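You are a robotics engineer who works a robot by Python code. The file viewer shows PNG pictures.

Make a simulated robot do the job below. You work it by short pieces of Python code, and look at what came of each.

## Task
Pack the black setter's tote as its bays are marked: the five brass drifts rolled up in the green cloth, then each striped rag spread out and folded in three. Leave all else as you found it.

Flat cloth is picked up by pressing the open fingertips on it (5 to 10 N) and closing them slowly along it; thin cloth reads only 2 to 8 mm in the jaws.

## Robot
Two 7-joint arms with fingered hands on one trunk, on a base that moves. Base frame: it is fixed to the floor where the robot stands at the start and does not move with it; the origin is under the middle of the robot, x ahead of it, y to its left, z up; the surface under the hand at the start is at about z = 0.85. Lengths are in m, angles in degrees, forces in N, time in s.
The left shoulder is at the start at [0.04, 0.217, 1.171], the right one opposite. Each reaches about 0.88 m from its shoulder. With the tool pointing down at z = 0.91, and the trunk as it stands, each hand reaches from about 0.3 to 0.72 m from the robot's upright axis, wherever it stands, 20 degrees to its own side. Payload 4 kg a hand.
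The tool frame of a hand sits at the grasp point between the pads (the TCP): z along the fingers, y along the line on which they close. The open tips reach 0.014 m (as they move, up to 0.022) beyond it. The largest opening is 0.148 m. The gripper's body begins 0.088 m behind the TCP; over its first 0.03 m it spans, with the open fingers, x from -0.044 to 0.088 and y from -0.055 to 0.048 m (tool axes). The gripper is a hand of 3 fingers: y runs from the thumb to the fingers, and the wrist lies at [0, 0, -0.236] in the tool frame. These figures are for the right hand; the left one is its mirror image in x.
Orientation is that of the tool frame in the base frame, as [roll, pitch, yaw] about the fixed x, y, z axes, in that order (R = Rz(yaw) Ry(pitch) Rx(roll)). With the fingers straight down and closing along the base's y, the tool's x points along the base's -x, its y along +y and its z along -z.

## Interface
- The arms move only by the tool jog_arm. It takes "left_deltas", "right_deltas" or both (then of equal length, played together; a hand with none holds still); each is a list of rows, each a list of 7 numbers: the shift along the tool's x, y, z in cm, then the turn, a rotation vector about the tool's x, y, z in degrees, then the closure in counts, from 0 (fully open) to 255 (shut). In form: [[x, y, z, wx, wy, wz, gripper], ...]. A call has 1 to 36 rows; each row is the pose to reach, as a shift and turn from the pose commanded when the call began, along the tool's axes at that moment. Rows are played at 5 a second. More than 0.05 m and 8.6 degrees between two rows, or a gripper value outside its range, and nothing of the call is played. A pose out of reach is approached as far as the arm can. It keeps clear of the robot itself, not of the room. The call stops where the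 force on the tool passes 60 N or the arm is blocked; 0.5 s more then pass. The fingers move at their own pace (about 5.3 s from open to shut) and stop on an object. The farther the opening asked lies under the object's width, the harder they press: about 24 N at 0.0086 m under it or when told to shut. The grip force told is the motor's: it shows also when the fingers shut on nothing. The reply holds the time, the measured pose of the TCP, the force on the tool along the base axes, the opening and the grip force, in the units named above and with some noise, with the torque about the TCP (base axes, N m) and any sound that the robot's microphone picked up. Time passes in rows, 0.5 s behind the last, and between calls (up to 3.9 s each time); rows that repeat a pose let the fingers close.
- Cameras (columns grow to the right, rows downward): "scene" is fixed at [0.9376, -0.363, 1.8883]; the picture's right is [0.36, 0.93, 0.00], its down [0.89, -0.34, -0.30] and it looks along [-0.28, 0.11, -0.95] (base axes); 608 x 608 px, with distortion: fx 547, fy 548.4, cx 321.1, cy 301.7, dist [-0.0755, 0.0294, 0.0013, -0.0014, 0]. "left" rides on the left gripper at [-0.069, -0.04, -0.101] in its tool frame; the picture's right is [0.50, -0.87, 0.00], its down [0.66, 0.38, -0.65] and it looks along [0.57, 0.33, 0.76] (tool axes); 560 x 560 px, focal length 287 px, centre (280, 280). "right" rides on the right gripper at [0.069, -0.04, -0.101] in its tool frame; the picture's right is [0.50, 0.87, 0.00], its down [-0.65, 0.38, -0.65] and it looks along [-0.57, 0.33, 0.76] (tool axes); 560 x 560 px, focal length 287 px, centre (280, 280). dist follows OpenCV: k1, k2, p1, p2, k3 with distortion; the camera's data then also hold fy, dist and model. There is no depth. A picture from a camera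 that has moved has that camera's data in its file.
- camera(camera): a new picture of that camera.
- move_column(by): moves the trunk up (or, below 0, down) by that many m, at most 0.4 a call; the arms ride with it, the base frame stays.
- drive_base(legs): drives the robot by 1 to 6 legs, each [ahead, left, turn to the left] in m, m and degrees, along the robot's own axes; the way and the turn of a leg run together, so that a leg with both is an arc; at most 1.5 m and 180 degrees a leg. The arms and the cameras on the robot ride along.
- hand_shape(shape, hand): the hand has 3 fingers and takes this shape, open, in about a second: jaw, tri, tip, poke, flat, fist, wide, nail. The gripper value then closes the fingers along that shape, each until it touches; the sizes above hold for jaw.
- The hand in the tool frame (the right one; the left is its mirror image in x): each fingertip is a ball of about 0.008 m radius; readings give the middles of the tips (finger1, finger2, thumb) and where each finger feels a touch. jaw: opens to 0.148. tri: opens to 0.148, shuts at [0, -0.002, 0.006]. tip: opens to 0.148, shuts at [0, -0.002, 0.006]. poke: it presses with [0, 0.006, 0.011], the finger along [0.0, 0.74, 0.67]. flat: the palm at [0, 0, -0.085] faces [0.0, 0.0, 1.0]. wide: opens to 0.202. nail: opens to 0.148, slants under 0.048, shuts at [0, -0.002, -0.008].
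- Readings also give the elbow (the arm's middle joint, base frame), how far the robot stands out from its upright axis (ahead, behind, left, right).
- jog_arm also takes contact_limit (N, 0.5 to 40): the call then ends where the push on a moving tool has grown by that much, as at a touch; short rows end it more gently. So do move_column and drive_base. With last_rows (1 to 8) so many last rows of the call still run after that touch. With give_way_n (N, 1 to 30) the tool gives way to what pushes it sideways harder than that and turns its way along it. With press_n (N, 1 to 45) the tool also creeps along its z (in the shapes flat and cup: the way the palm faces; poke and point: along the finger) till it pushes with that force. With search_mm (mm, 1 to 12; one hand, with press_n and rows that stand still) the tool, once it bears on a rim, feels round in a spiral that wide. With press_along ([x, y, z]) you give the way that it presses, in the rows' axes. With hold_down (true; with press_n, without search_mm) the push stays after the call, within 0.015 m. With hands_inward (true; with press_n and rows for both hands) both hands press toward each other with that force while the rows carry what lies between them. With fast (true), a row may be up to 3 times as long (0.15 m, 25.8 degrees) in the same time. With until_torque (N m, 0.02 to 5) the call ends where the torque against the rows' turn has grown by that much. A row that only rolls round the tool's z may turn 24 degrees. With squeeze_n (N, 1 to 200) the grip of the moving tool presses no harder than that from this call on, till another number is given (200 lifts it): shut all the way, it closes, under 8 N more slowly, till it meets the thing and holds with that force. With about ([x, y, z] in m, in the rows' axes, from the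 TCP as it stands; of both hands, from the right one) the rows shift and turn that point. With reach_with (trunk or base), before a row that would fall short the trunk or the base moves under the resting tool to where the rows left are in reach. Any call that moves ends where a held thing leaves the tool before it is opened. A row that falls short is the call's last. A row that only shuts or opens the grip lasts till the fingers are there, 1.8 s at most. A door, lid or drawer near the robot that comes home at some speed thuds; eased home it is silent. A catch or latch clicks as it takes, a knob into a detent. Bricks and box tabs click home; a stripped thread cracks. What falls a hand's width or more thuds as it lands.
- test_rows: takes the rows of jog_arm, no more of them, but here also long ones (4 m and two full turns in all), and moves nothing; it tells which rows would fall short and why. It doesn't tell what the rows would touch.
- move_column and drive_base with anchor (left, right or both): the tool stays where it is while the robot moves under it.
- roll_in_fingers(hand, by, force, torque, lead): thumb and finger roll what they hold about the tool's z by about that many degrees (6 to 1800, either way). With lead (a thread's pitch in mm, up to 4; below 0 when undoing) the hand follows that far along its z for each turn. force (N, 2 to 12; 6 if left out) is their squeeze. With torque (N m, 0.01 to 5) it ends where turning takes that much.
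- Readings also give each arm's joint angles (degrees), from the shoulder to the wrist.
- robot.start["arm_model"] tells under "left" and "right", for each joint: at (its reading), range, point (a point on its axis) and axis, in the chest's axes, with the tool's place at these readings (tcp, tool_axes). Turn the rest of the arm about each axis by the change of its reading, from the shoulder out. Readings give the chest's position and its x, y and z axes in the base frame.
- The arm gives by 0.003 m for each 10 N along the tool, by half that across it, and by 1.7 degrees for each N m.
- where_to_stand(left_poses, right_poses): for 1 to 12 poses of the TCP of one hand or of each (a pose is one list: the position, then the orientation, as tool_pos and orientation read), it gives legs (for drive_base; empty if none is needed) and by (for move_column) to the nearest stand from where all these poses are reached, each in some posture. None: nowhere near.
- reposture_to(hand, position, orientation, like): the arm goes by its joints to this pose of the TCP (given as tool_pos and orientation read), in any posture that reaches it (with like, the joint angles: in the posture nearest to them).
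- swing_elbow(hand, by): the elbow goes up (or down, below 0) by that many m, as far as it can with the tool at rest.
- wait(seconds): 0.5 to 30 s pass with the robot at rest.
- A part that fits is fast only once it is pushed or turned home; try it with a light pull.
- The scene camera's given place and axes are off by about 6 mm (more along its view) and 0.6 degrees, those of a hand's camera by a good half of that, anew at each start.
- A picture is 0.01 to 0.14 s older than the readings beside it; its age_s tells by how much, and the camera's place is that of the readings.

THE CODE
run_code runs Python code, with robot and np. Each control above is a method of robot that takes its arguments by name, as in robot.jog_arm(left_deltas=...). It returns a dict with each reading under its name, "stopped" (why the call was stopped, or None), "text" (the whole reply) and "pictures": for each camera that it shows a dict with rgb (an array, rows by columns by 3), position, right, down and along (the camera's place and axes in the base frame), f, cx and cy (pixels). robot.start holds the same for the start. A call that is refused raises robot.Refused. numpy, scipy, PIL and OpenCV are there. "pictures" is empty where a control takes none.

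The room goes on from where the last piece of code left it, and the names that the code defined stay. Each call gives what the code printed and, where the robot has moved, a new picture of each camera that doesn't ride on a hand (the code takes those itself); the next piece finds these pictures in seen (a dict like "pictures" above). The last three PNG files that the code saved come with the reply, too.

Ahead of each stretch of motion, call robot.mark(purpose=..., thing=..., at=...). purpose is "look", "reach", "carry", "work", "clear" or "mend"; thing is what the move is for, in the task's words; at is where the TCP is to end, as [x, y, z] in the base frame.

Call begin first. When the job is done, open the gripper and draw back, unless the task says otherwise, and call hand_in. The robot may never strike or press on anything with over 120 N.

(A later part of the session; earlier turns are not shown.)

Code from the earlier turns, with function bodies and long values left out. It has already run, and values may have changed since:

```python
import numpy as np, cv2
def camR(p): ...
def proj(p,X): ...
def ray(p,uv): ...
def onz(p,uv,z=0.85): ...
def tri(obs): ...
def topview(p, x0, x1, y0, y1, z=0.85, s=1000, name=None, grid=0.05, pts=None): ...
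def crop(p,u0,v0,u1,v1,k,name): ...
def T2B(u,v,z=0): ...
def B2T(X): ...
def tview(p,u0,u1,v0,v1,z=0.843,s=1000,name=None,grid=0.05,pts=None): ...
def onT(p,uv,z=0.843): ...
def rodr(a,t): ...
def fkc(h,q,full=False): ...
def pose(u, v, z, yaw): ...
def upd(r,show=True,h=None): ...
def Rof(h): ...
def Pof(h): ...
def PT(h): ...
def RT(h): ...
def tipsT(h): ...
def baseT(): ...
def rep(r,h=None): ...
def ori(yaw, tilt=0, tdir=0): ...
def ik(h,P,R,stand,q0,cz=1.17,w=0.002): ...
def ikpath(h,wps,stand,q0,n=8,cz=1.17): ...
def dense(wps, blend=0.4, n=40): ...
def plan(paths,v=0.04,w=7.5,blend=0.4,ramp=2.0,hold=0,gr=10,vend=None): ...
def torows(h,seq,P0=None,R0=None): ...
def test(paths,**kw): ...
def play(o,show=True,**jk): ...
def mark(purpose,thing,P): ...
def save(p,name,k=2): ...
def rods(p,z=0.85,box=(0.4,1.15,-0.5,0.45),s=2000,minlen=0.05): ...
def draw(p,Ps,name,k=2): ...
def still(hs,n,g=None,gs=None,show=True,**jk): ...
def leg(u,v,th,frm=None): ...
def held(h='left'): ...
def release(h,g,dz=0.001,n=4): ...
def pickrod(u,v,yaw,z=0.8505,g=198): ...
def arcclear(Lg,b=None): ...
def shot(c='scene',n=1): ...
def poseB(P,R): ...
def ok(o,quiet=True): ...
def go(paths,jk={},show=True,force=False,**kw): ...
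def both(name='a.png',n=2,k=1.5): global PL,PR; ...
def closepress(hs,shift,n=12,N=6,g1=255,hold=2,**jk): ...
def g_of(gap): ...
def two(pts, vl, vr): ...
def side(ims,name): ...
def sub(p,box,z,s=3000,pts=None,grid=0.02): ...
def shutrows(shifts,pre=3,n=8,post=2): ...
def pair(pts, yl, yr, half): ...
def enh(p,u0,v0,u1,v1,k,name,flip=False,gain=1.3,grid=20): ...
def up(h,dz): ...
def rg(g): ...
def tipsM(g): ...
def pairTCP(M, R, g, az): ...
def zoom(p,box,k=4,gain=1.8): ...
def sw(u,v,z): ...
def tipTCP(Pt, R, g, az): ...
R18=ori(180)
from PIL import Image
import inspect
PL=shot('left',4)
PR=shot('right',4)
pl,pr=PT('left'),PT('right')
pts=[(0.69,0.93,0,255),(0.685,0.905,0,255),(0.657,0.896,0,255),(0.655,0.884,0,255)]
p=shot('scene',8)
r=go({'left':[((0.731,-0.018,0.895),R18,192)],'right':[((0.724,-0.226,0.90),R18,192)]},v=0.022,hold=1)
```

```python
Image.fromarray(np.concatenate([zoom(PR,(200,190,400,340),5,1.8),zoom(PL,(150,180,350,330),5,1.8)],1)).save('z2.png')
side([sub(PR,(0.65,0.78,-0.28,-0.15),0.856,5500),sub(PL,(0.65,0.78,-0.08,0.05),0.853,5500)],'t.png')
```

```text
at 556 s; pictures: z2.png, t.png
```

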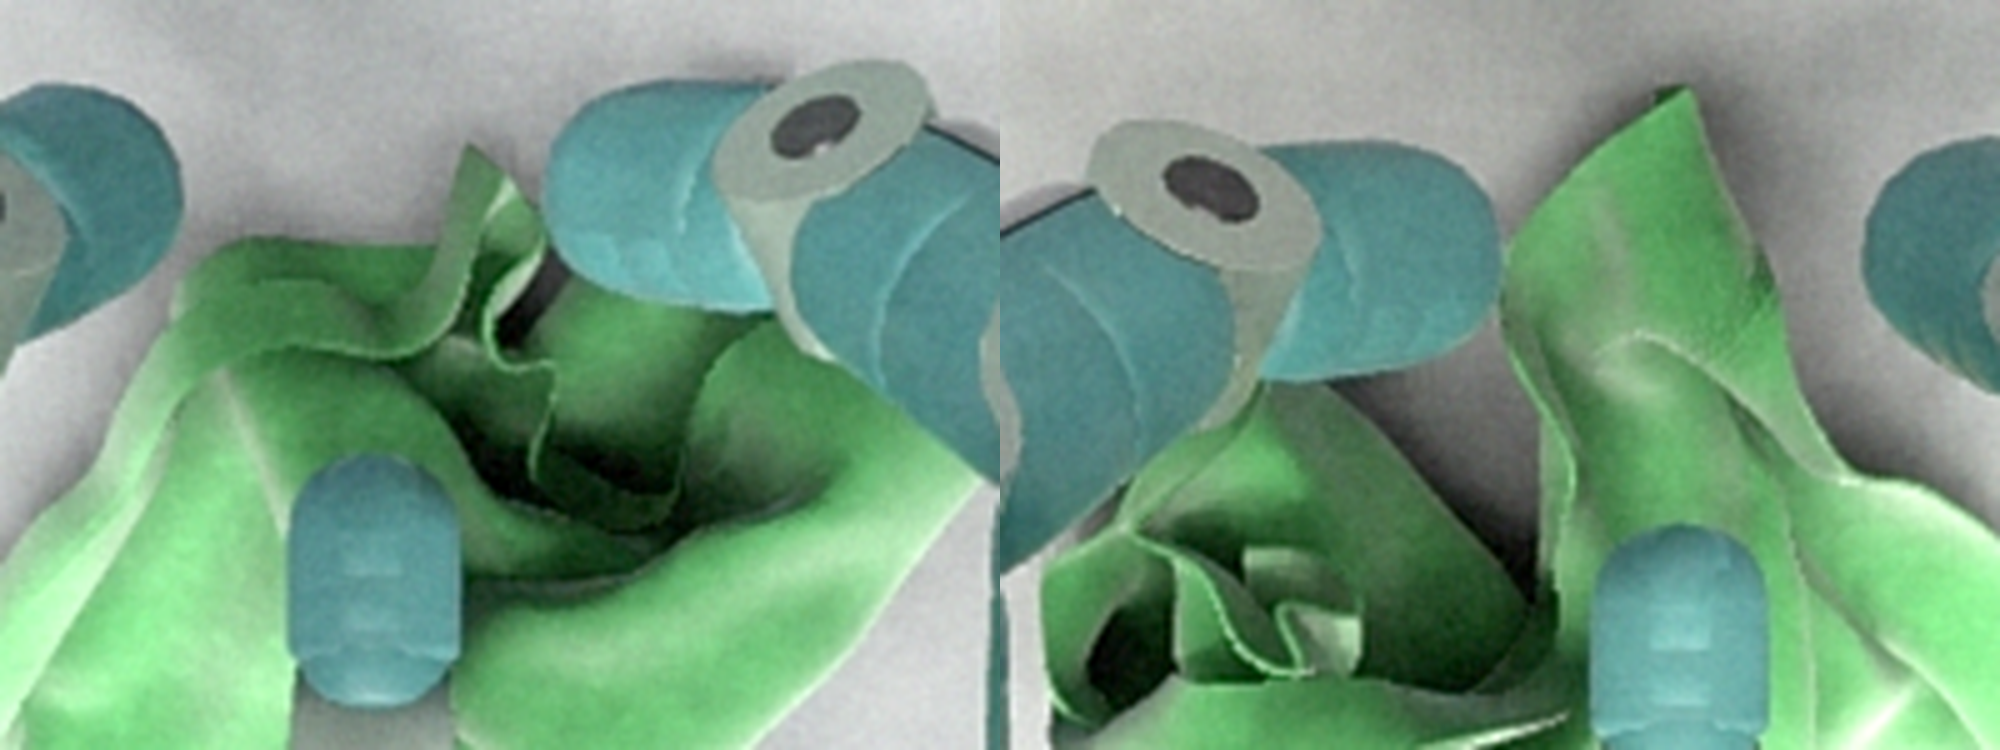

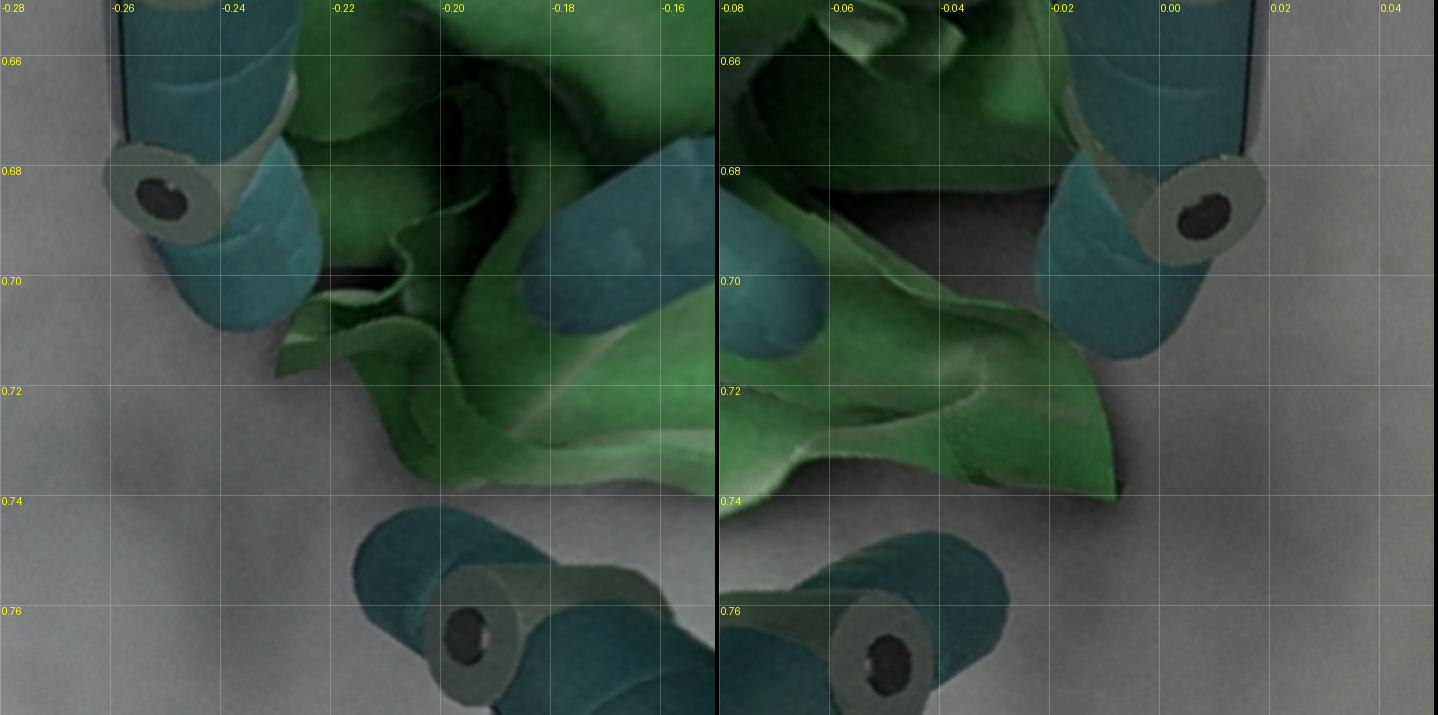

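```python
r=go({'left':[((0.730,-0.017,0.869),R18,194)],'right':[((0.721,-0.221,0.870),R18,194)]},v=0.012,ramp=1,show=False)
r=play(shutrows({'left':(0,0,0),'right':(0,0,0)},pre=3,n=7),press_n=8)
if not r['stopped']:
    pl,pr=PT('left'),PT('right')
    r=go({'left':[((pl[0]+0.002,-0.016,0.905),R18,255)],'right':[((pr[0]+0.004,-0.232,0.905),R18,255)]},v=0.012,hold=1)
both('b0.png',2)
```

```text
t 561.5 stopped: None | base [ 0.2   -0.135 -0.4  ] chest z 1.1679
  left P [ 0.7305 -0.0182  0.8668] z [ 0.01 -0.01 -1.  ] yaw 179.8 F [1.5 0.5 8.6] gap 0.0 grip 23.6 q [86.6, 26.6, -96.4, 91.4, -123.5, 98.0, 35.4]
  right P [ 0.7207 -0.2209  0.8655] z [ 0. -0. -1.] yaw -179.7 F [-0.9 -0.8  7.7] gap 0.0 grip 23.9 q [85.9, 23.2, -95.8, 91.5, -124.8, 99.5, 37.7]
   > left_mean force: [1.1, 0.08, 7.65]
   > left_touch: [[-0.0101, 0.0024, 0.0162], -, [-0.0016, -0.0067, 0.0153]]
   > right_mean force: [-0.79, -0.37, 6.21]
   > right_touch: [[0.0064, 0.0036, 0.0157], -, -]
   > left joints allow a turn about the tool's z of: [210.0, -160.0]
   > right joints allow a turn about the tool's z of: [160.0, -210.0]
t 563.4 stopped: None | base [ 0.2   -0.135 -0.4  ] chest z 1.1678
  left P [ 0.7321 -0.0159  0.9016] z [-0.01  0.   -1.  ] yaw -179.8 F [-0.2 -1.5 -0.5] gap 0.0 grip 24.2 q [90.6, 26.8, -96.1, 91.7, -121.2, 101.6, 33.9]
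  right P [ 0.725  -0.2321  0.9011] z [-0.  0. -1.] yaw 179.8 F [0.1 1.3 0. ] gap 0.0 grip 23.8 q [89.9, 24.9, -95.1, 92.6, -122.4, 102.2, 35.8]
   > left joints allow a turn about the tool's z of: [210.0, -160.0]
   > right joints allow a turn about the tool's z of: [160.0, -210.0]
at 565 s; pictures: scene, b0.png
```

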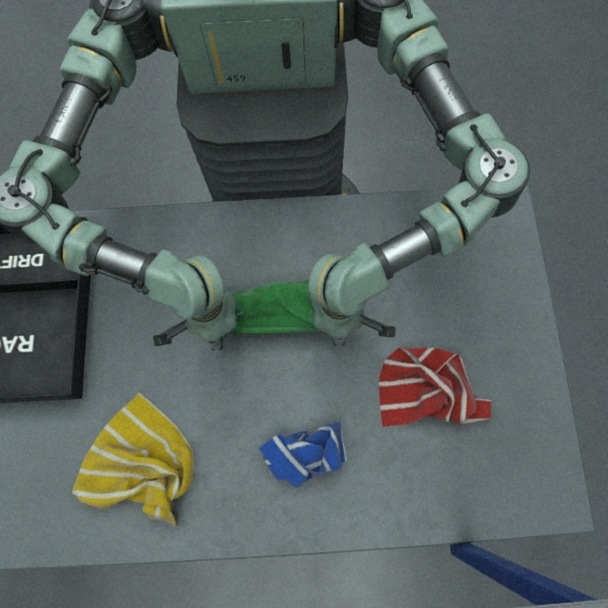

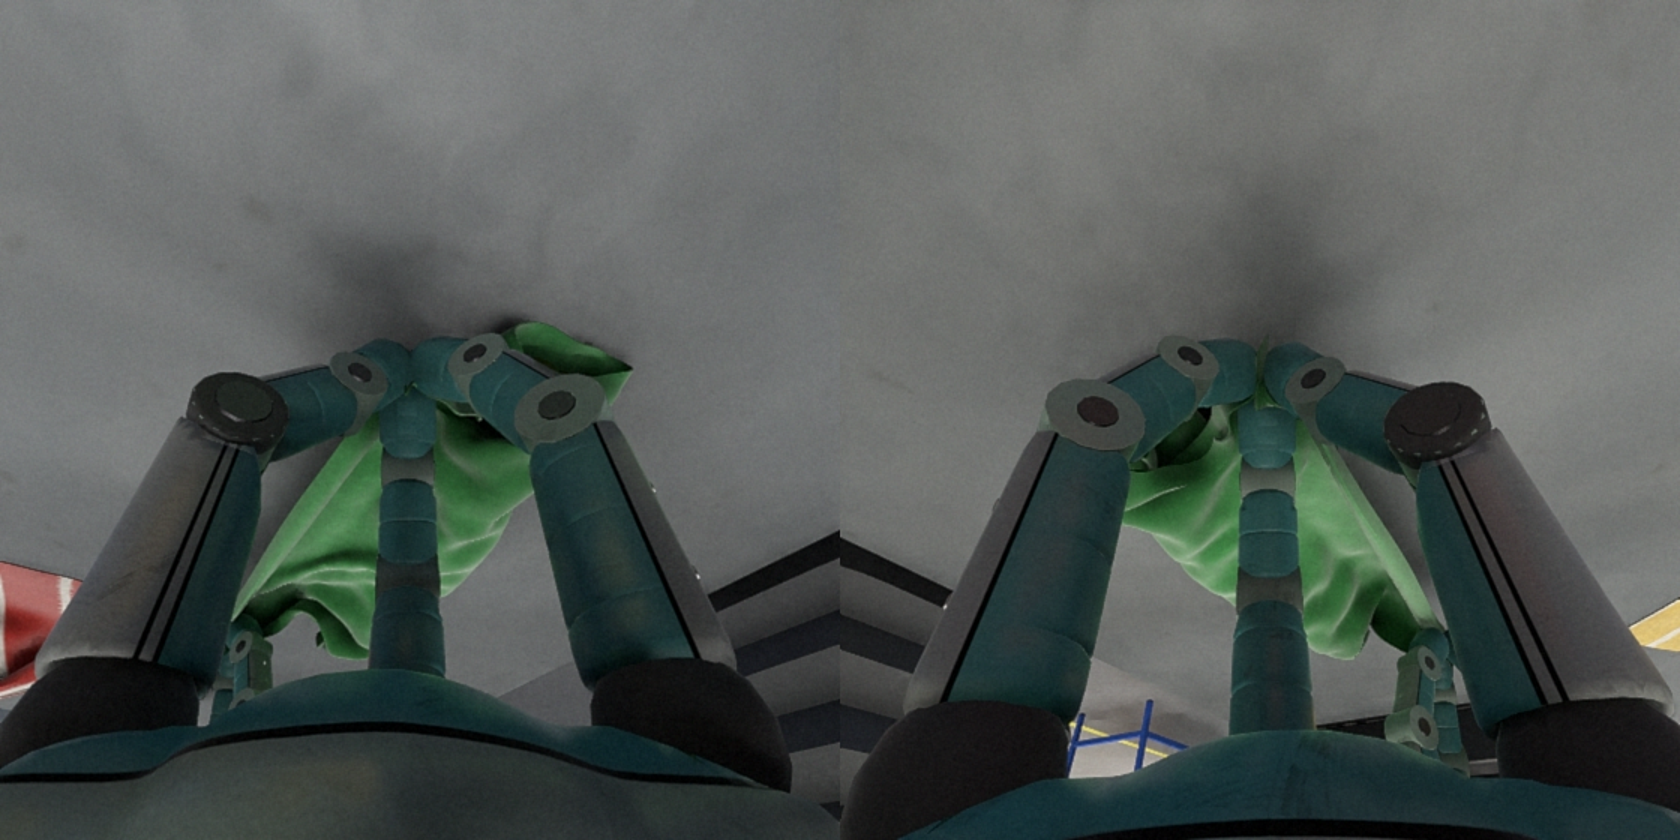

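```python
mark('mend','green cloth',(0.61,-0.016,1.0))
r=go(two([(0.70,0.965,0,255),(0.61,1.0,0,255)],-0.017,-0.230),v=0.02,hold=2)
both('b0.png',2)
p=shot('scene',8)
tview(p,0.54,0.76,-0.32,0.06,z=0.865,s=4000,name='t.png')
```

```text
t 567.7 stopped: None | base [ 0.2   -0.135 -0.4  ] chest z 1.1678
  left P [ 0.6102 -0.0171  0.9994] z [ 0.01  0.   -1.  ] yaw -179.8 F [-0.2 -0.4 -0.2] gap 0.0 grip 24.1 q [100.0, 33.2, -88.9, 120.2, -116.4, 111.6, 51.4]
  right P [ 0.6104 -0.2309  0.9999] z [ 0.  0. -1.] yaw -179.7 F [ 0.2 -0.5  0. ] gap 0.0 grip 24.0 q [99.3, 30.3, -88.0, 118.6, -116.8, 112.4, 51.4]
   > left_mean force: [-0.45, -0.24, -0.04]
   > right_mean force: [-0.07, -0.39, 0.17]
   > left joints allow a turn about the tool's z of: [230.0, -150.0]
   > right joints allow a turn about the tool's z of: [150.0, -230.0]
at 572 s; pictures: scene, b0.png, t.png
```

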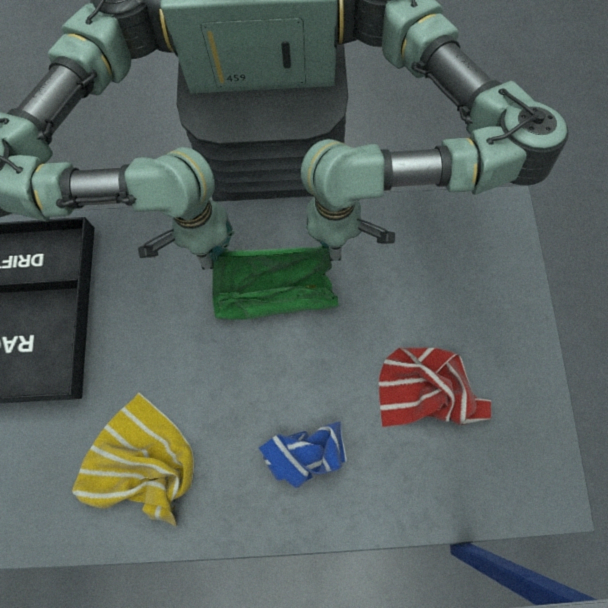

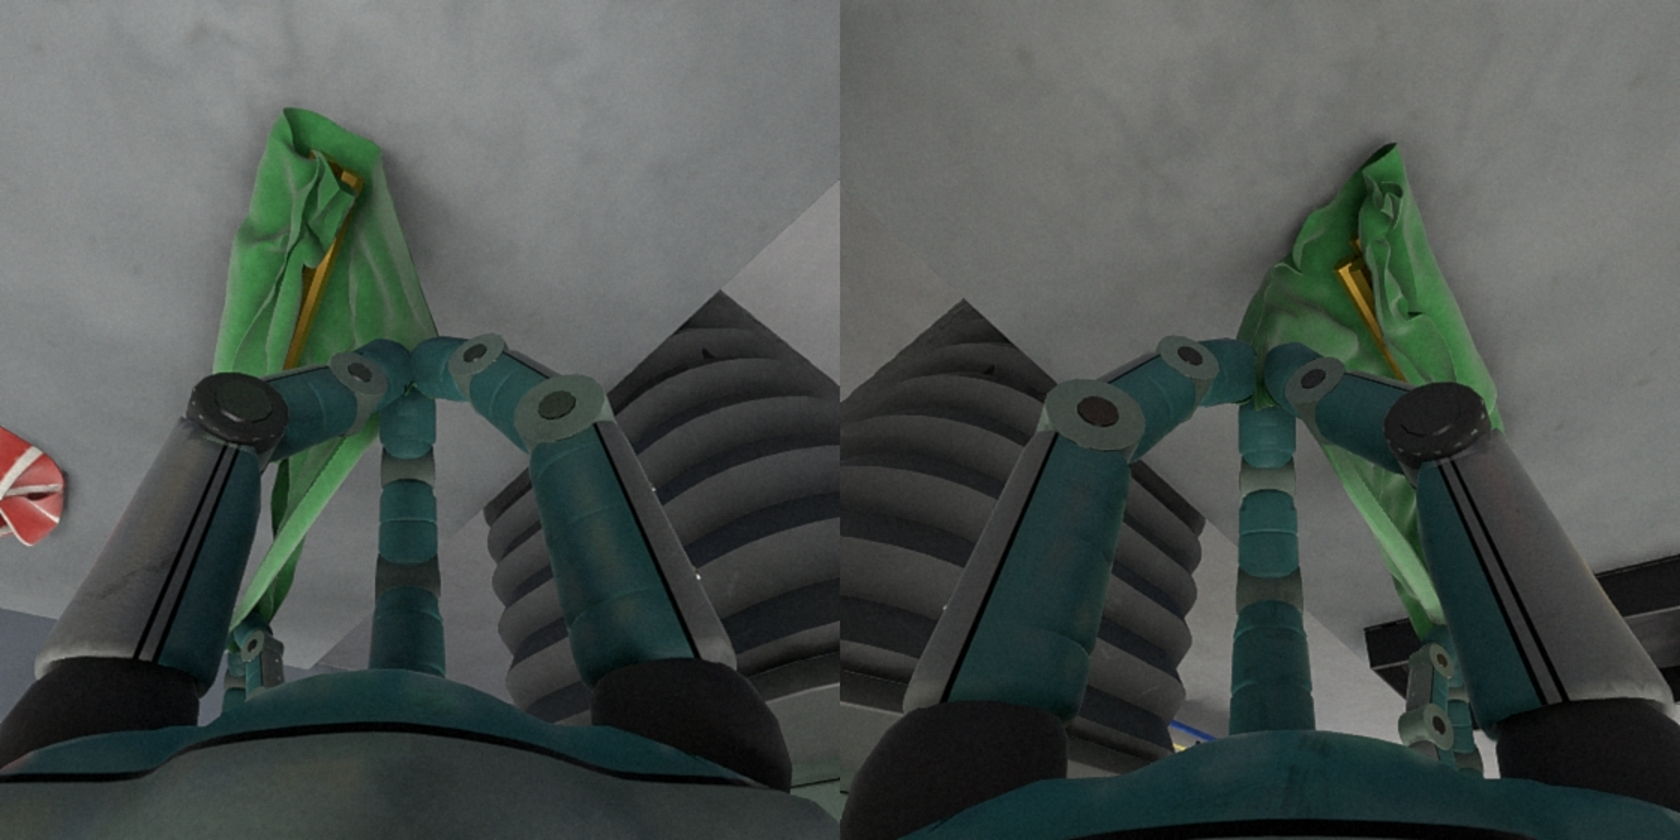

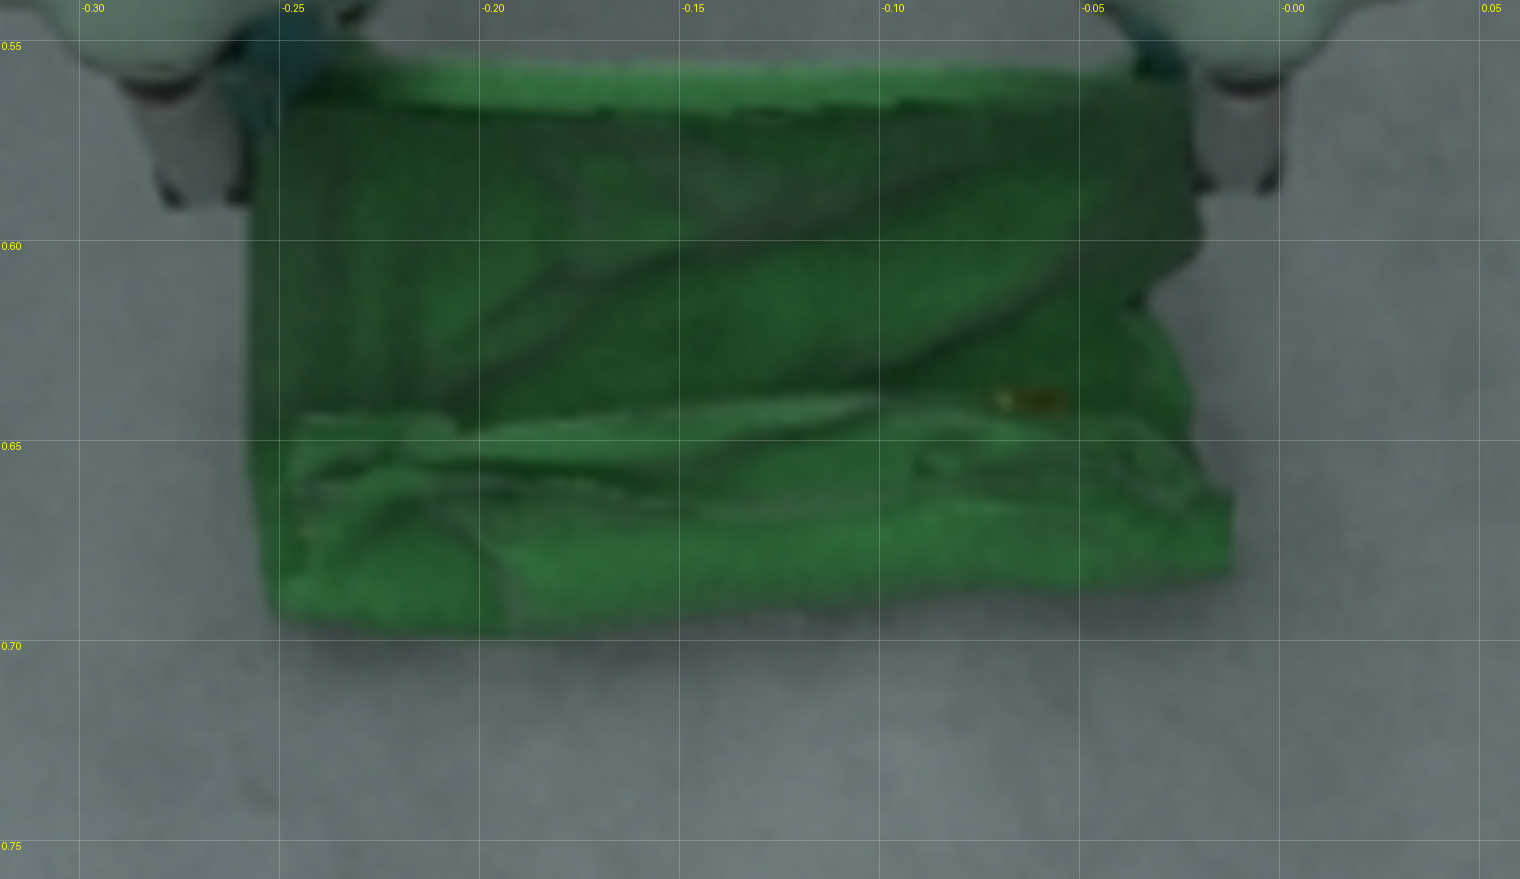

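```python
mark('work','drifts in the green cloth',(0.665,-0.018,1.06))
r=go({'left':[((0.635,-0.019,1.03),R18,255),((0.66,-0.019,1.058),R18,255)],'right':[((0.64,-0.230,1.008),R18,255),((0.665,-0.230,1.035),R18,255)]},v=0.008,hold=3)
both('b0.png',2)
p=shot('scene',8)
tview(p,0.58,0.80,-0.32,0.06,z=0.865,s=4000,name='t.png')
```

```text
t 575.7 stopped: None | base [ 0.2   -0.135 -0.4  ] chest z 1.1678
  left P [ 0.66   -0.0195  1.0572] z [-0.01  0.   -1.  ] yaw 179.8 F [-0.2 -1.  -1.3] gap 0.0 grip 24.0 q [107.3, 30.2, -90.1, 105.5, -111.9, 115.8, 37.3]
  right P [ 0.6648 -0.2298  1.0349] z [-0.  0. -1.] yaw 179.8 F [-0.2 -0.1  0. ] gap 0.0 grip 23.9 q [104.0, 27.8, -89.8, 104.7, -114.2, 114.2, 39.5]
   > left_mean force: [-0.21, -0.87, -1.16]
   > right_mean force: [-0.27, -0.09, 0.07]
   > left joints allow a turn about the tool's z of: [210.0, -160.0]
   > right joints allow a turn about the tool's z of: [160.0, -210.0]
at 576 s; pictures: scene, b0.png, t.png
```

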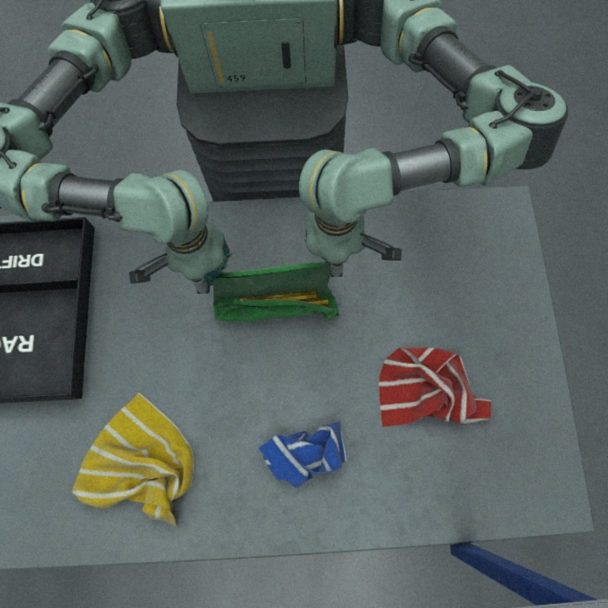

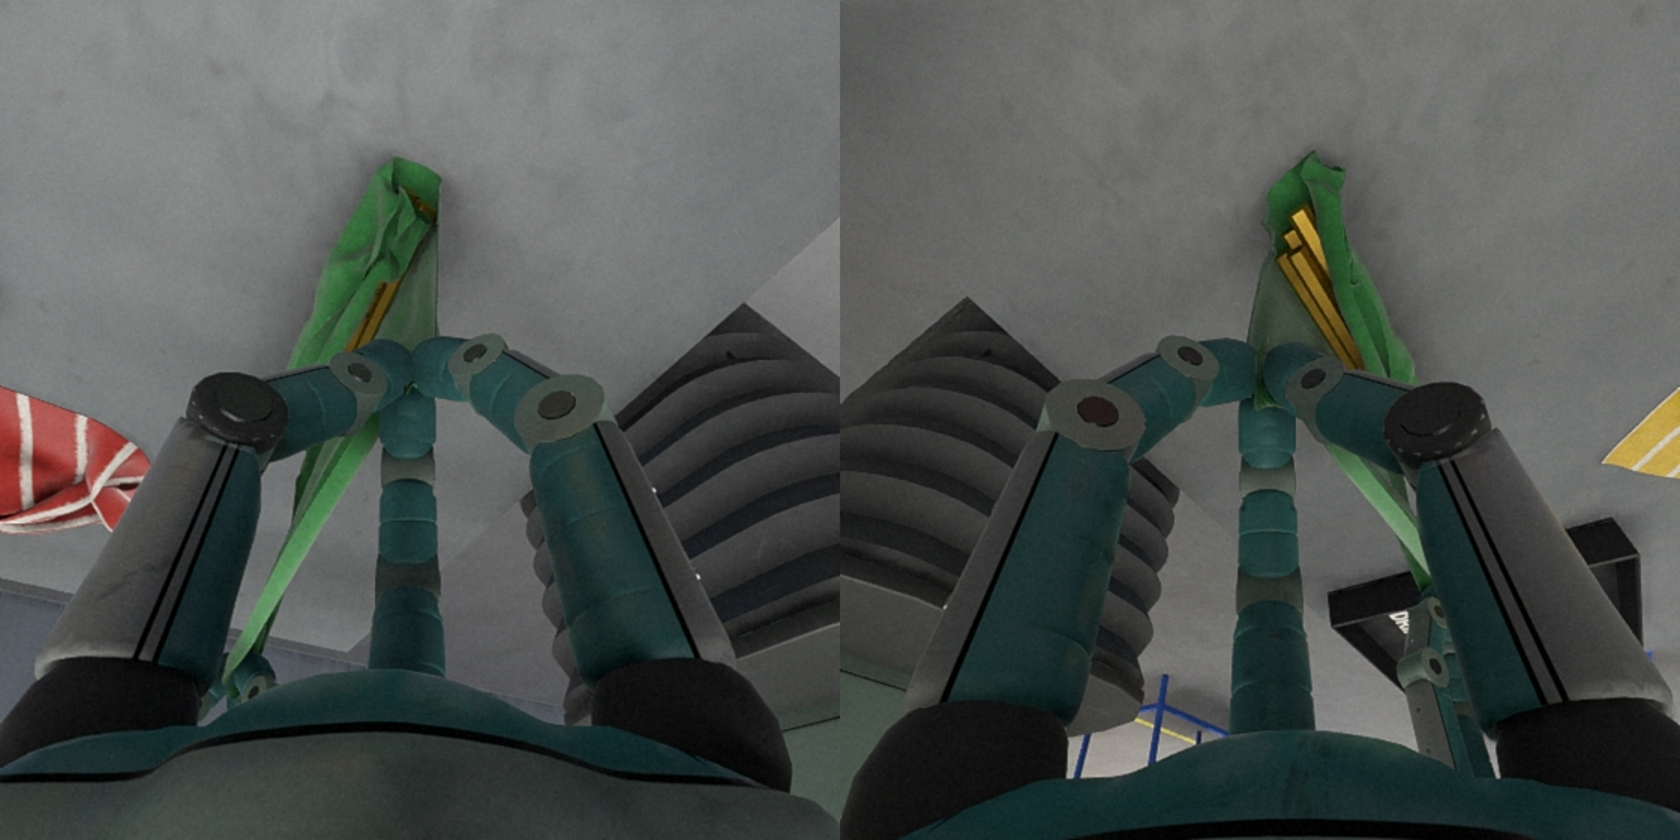

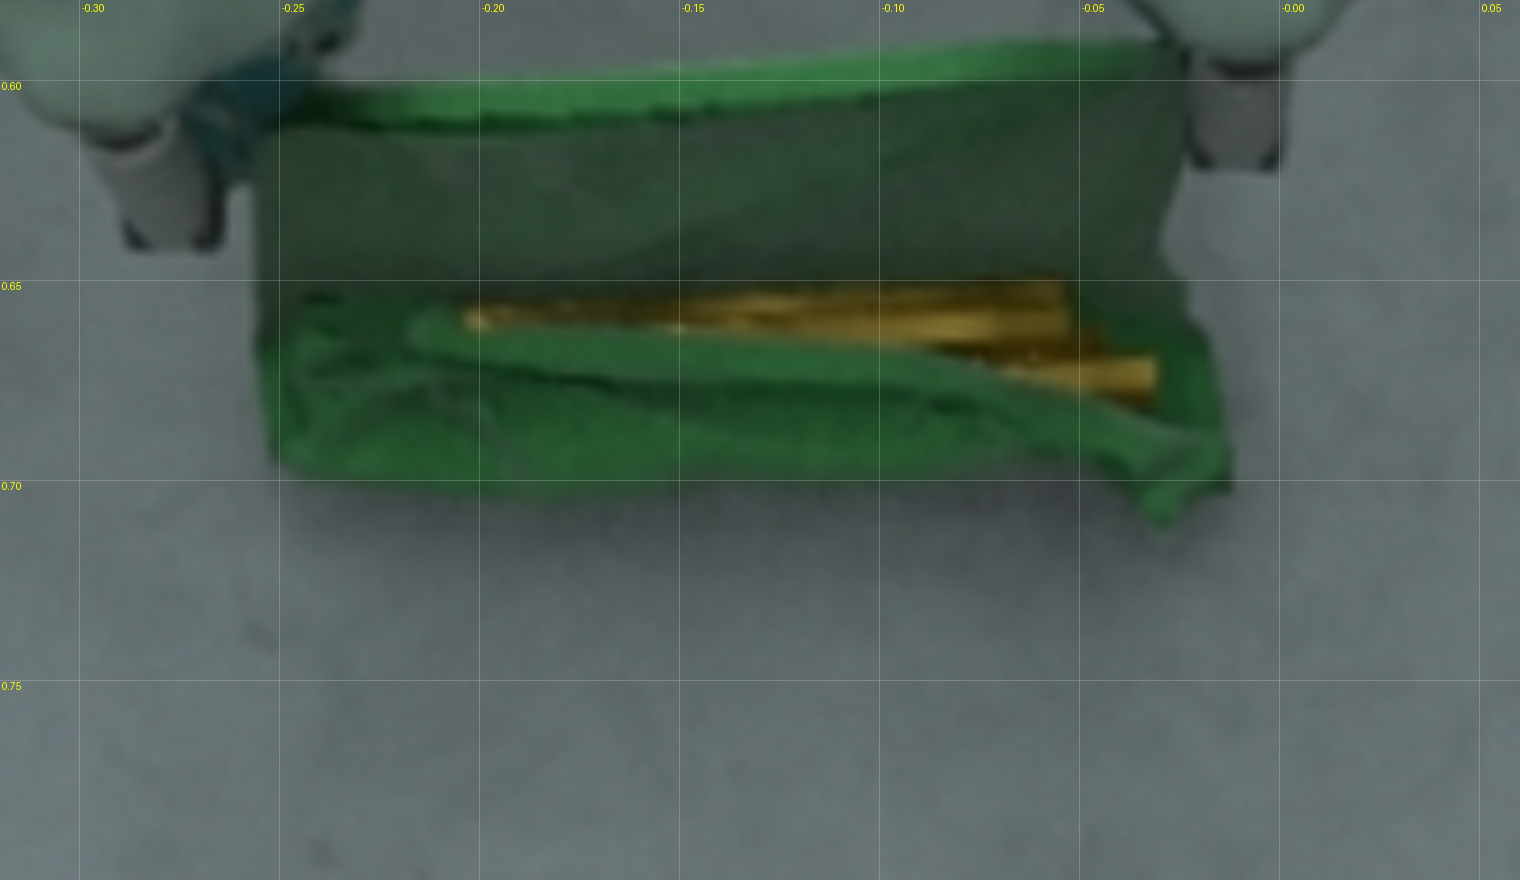

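```python
r=go({'left':[((0.675,-0.019,1.076),R18,255)],'right':[((0.682,-0.231,1.068),R18,255)]},v=0.006,hold=3)
both('b0.png',2)
p=shot('scene',8)
tview(p,0.58,0.80,-0.32,0.06,z=0.865,s=4000,name='t.png')
```

```text
t 578.2 stopped: None | base [ 0.2   -0.135 -0.4  ] chest z 1.1678
  left P [ 0.675  -0.0185  1.0766] z [ 0.  0. -1.] yaw 179.8 F [-0.2 -0.9 -1.3] gap 0.0 grip 23.7 q [109.7, 29.2, -90.8, 101.0, -111.2, 117.1, 33.3]
  right P [ 0.6824 -0.231   1.0676] z [-0.  0. -1.] yaw 179.8 F [ 0.3  0.1 -0.6] gap 0.0 grip 23.7 q [108.0, 26.5, -90.5, 98.4, -112.2, 116.7, 33.5]
   > left_mean force: [-0.35, -0.93, -1.42]
   > right_mean force: [0.36, -0.07, -0.43]
   > left joints allow a turn about the tool's z of: [200.0, -170.0]
   > right joints allow a turn about the tool's z of: [170.0, -200.0]
at 578 s; pictures: scene, b0.png, t.png
```

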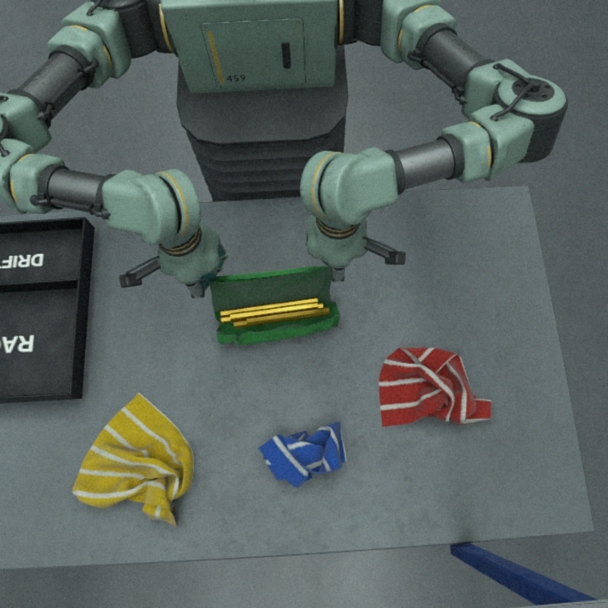

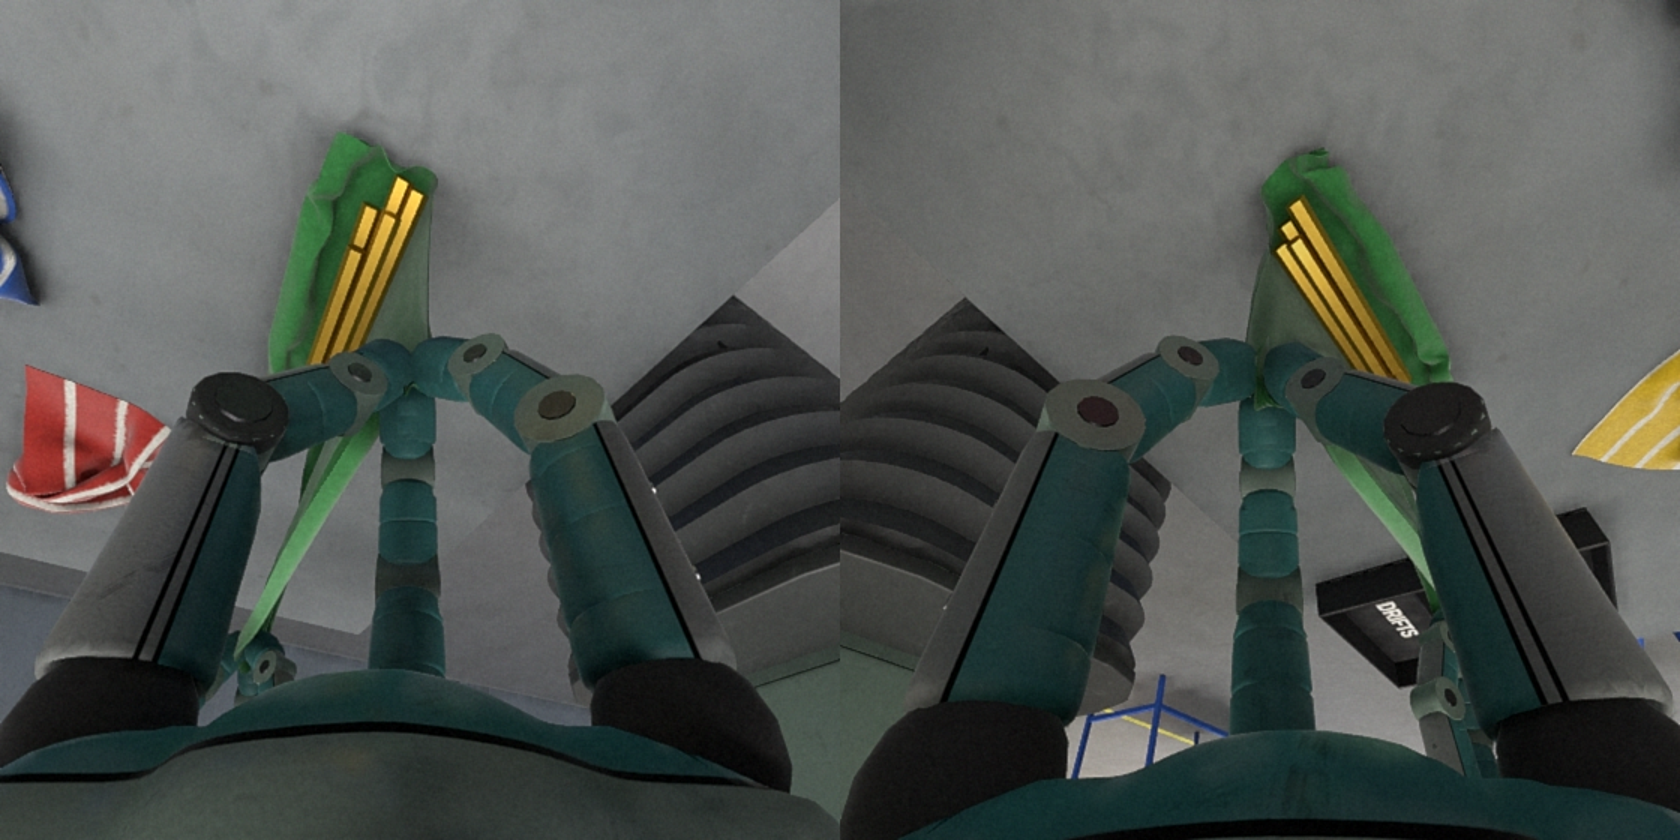

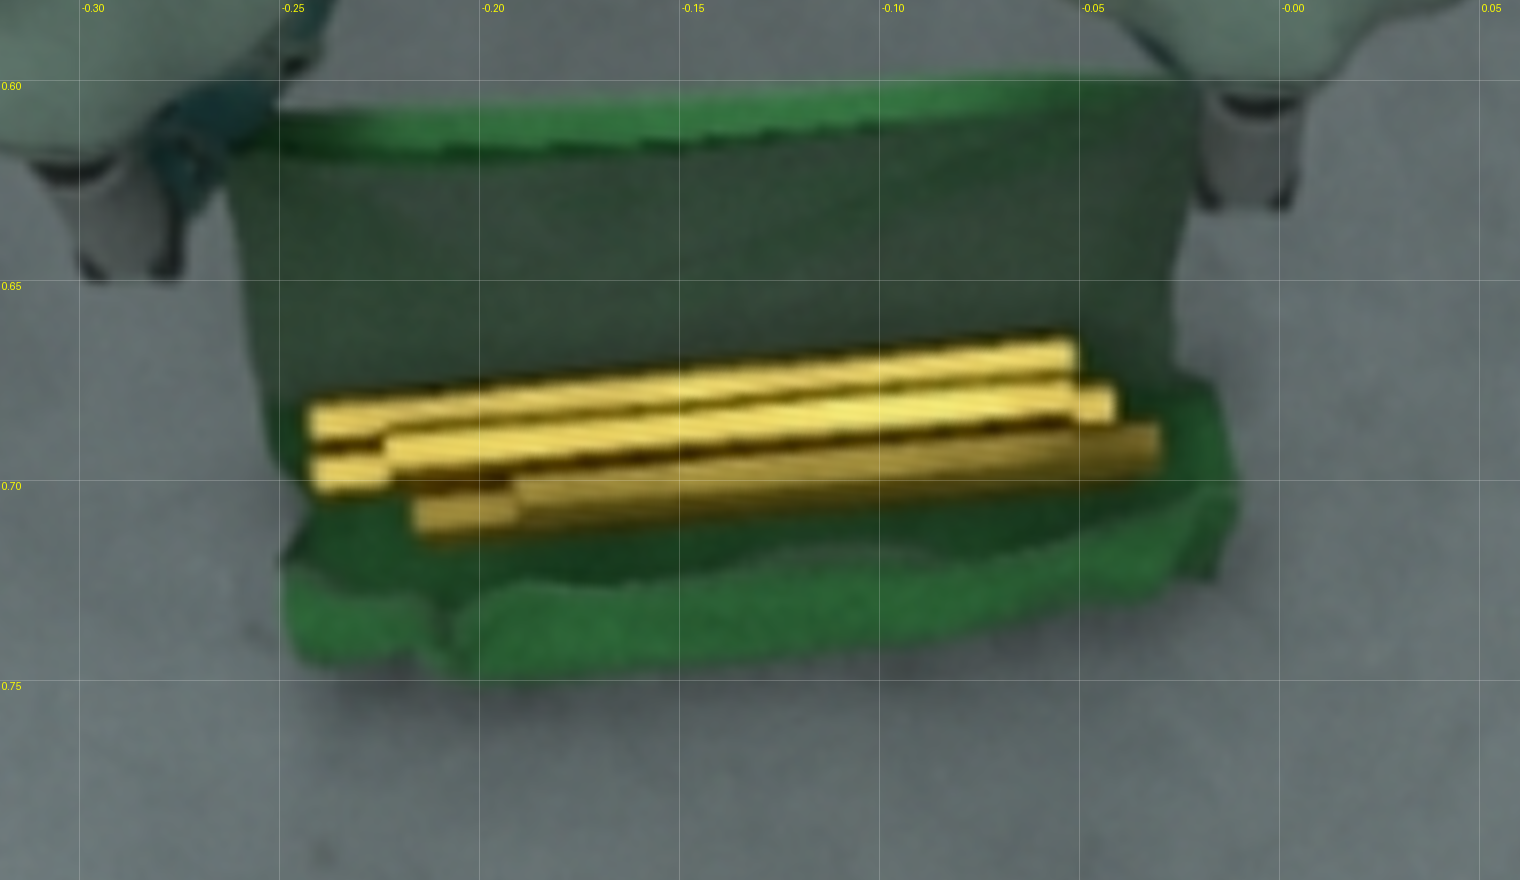

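```python
mark('work','green cloth',(0.475,-0.019,0.875))
o=plan({'left':[((0.60,-0.022,1.045),R18,255),((0.51,-0.026,0.97),R18,255),((0.478,-0.028,0.90),R18,255),((0.478,-0.028,0.874),R18,255)],
        'right':[((0.615,-0.234,1.04),R18,255),((0.53,-0.238,0.97),R18,255),((0.492,-0.240,0.90),R18,255),((0.492,-0.240,0.874),R18,255)]},v=0.024,hold=1)
if ok(o):
    r=play(o)
both('b0.png',2)
p=shot('scene',6)
tview(p,0.42,0.80,-0.36,0.10,z=0.855,s=3000,name='t.png')
```

```text
16 rows; left hand would fall short: row 13, 14, 15, 16 (row 13: joint 4 at its end (1 is at the shoulder); short by 0.023 m and 0.0 degrees; the last pose is in reach with the trunk moved by 0.05 m; with reach_with the robot looks for a place from which the rows are in reach)
at 578 s; pictures: scene, b0.png, t.png
```

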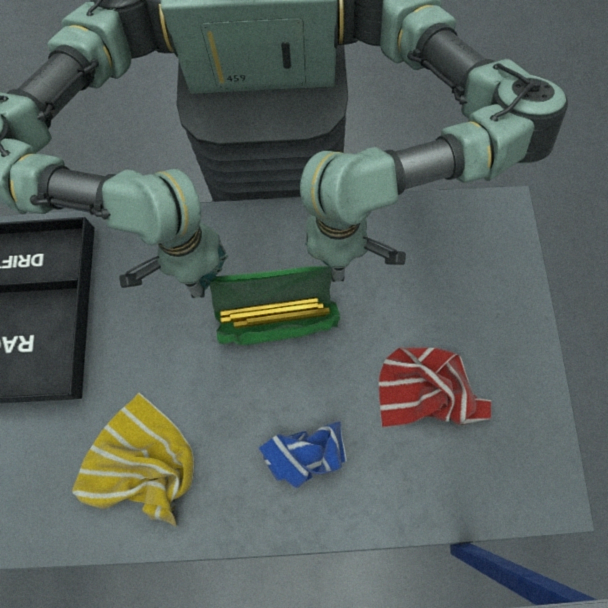

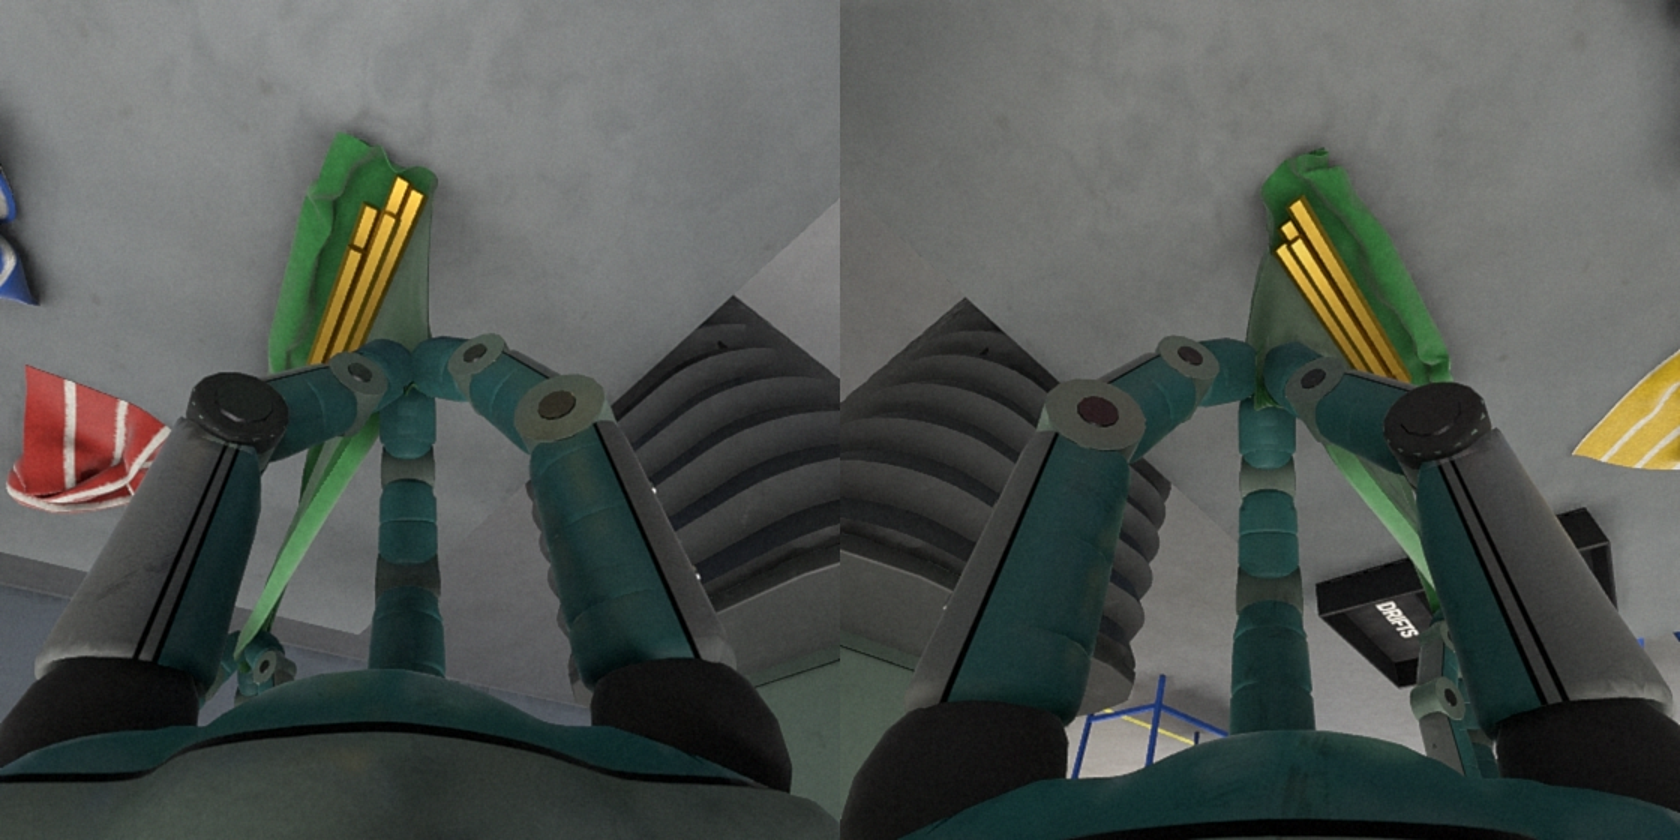

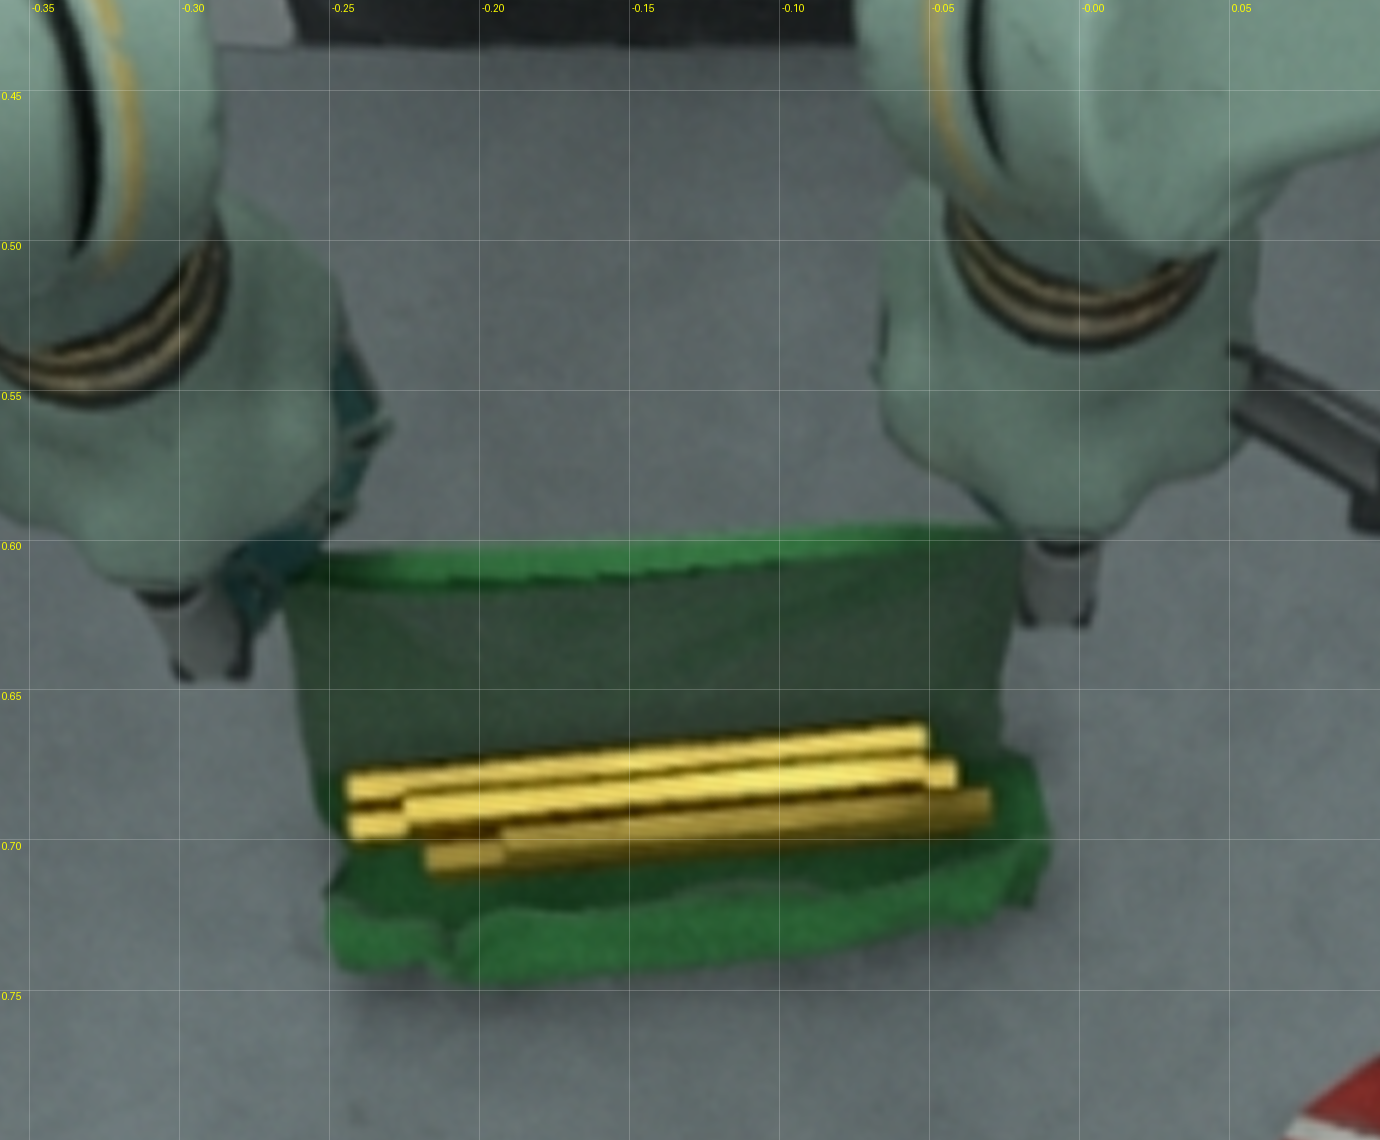

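```python
Rm=ori(180,-12,0)
o=plan({'left':[((0.60,-0.022,1.045),R18,255),((0.51,-0.028,0.97),Rm,255),((0.472,-0.030,0.90),Rm,255),((0.468,-0.030,0.875),Rm,255)],
        'right':[((0.615,-0.234,1.04),R18,255),((0.53,-0.240,0.97),Rm,255),((0.49,-0.242,0.90),Rm,255),((0.486,-0.242,0.875),Rm,255)]},v=0.024,hold=1)
if ok(o):
    r=play(o)
both('b0.png',2)
p=shot('scene',6)
tview(p,0.42,0.80,-0.36,0.10,z=0.855,s=3000,name='t.png')
```

```text
t 581.7 stopped: None | base [ 0.2   -0.135 -0.4  ] chest z 1.1678
  left P [ 0.4679 -0.0317  0.8758] z [-0.21 -0.   -0.98] yaw -179.7 F [ 1.8 -0.3  1. ] gap 0.0 grip 23.9 q [80.3, 30.3, -93.3, 137.8, -123.6, 105.2, 74.8]
  right P [ 0.486  -0.2425  0.8751] z [-0.21  0.   -0.98] yaw -179.7 F [ 1.1 -0.1  0.4] gap 0.0 grip 23.9 q [80.8, 32.6, -93.2, 135.1, -123.3, 105.5, 68.5]
   > left joints allow a turn about the tool's z of: [260.0, -130.0]
   > right joints allow a turn about the tool's z of: [140.0, -250.0]
at 582 s; pictures: scene, b0.png, t.png
```

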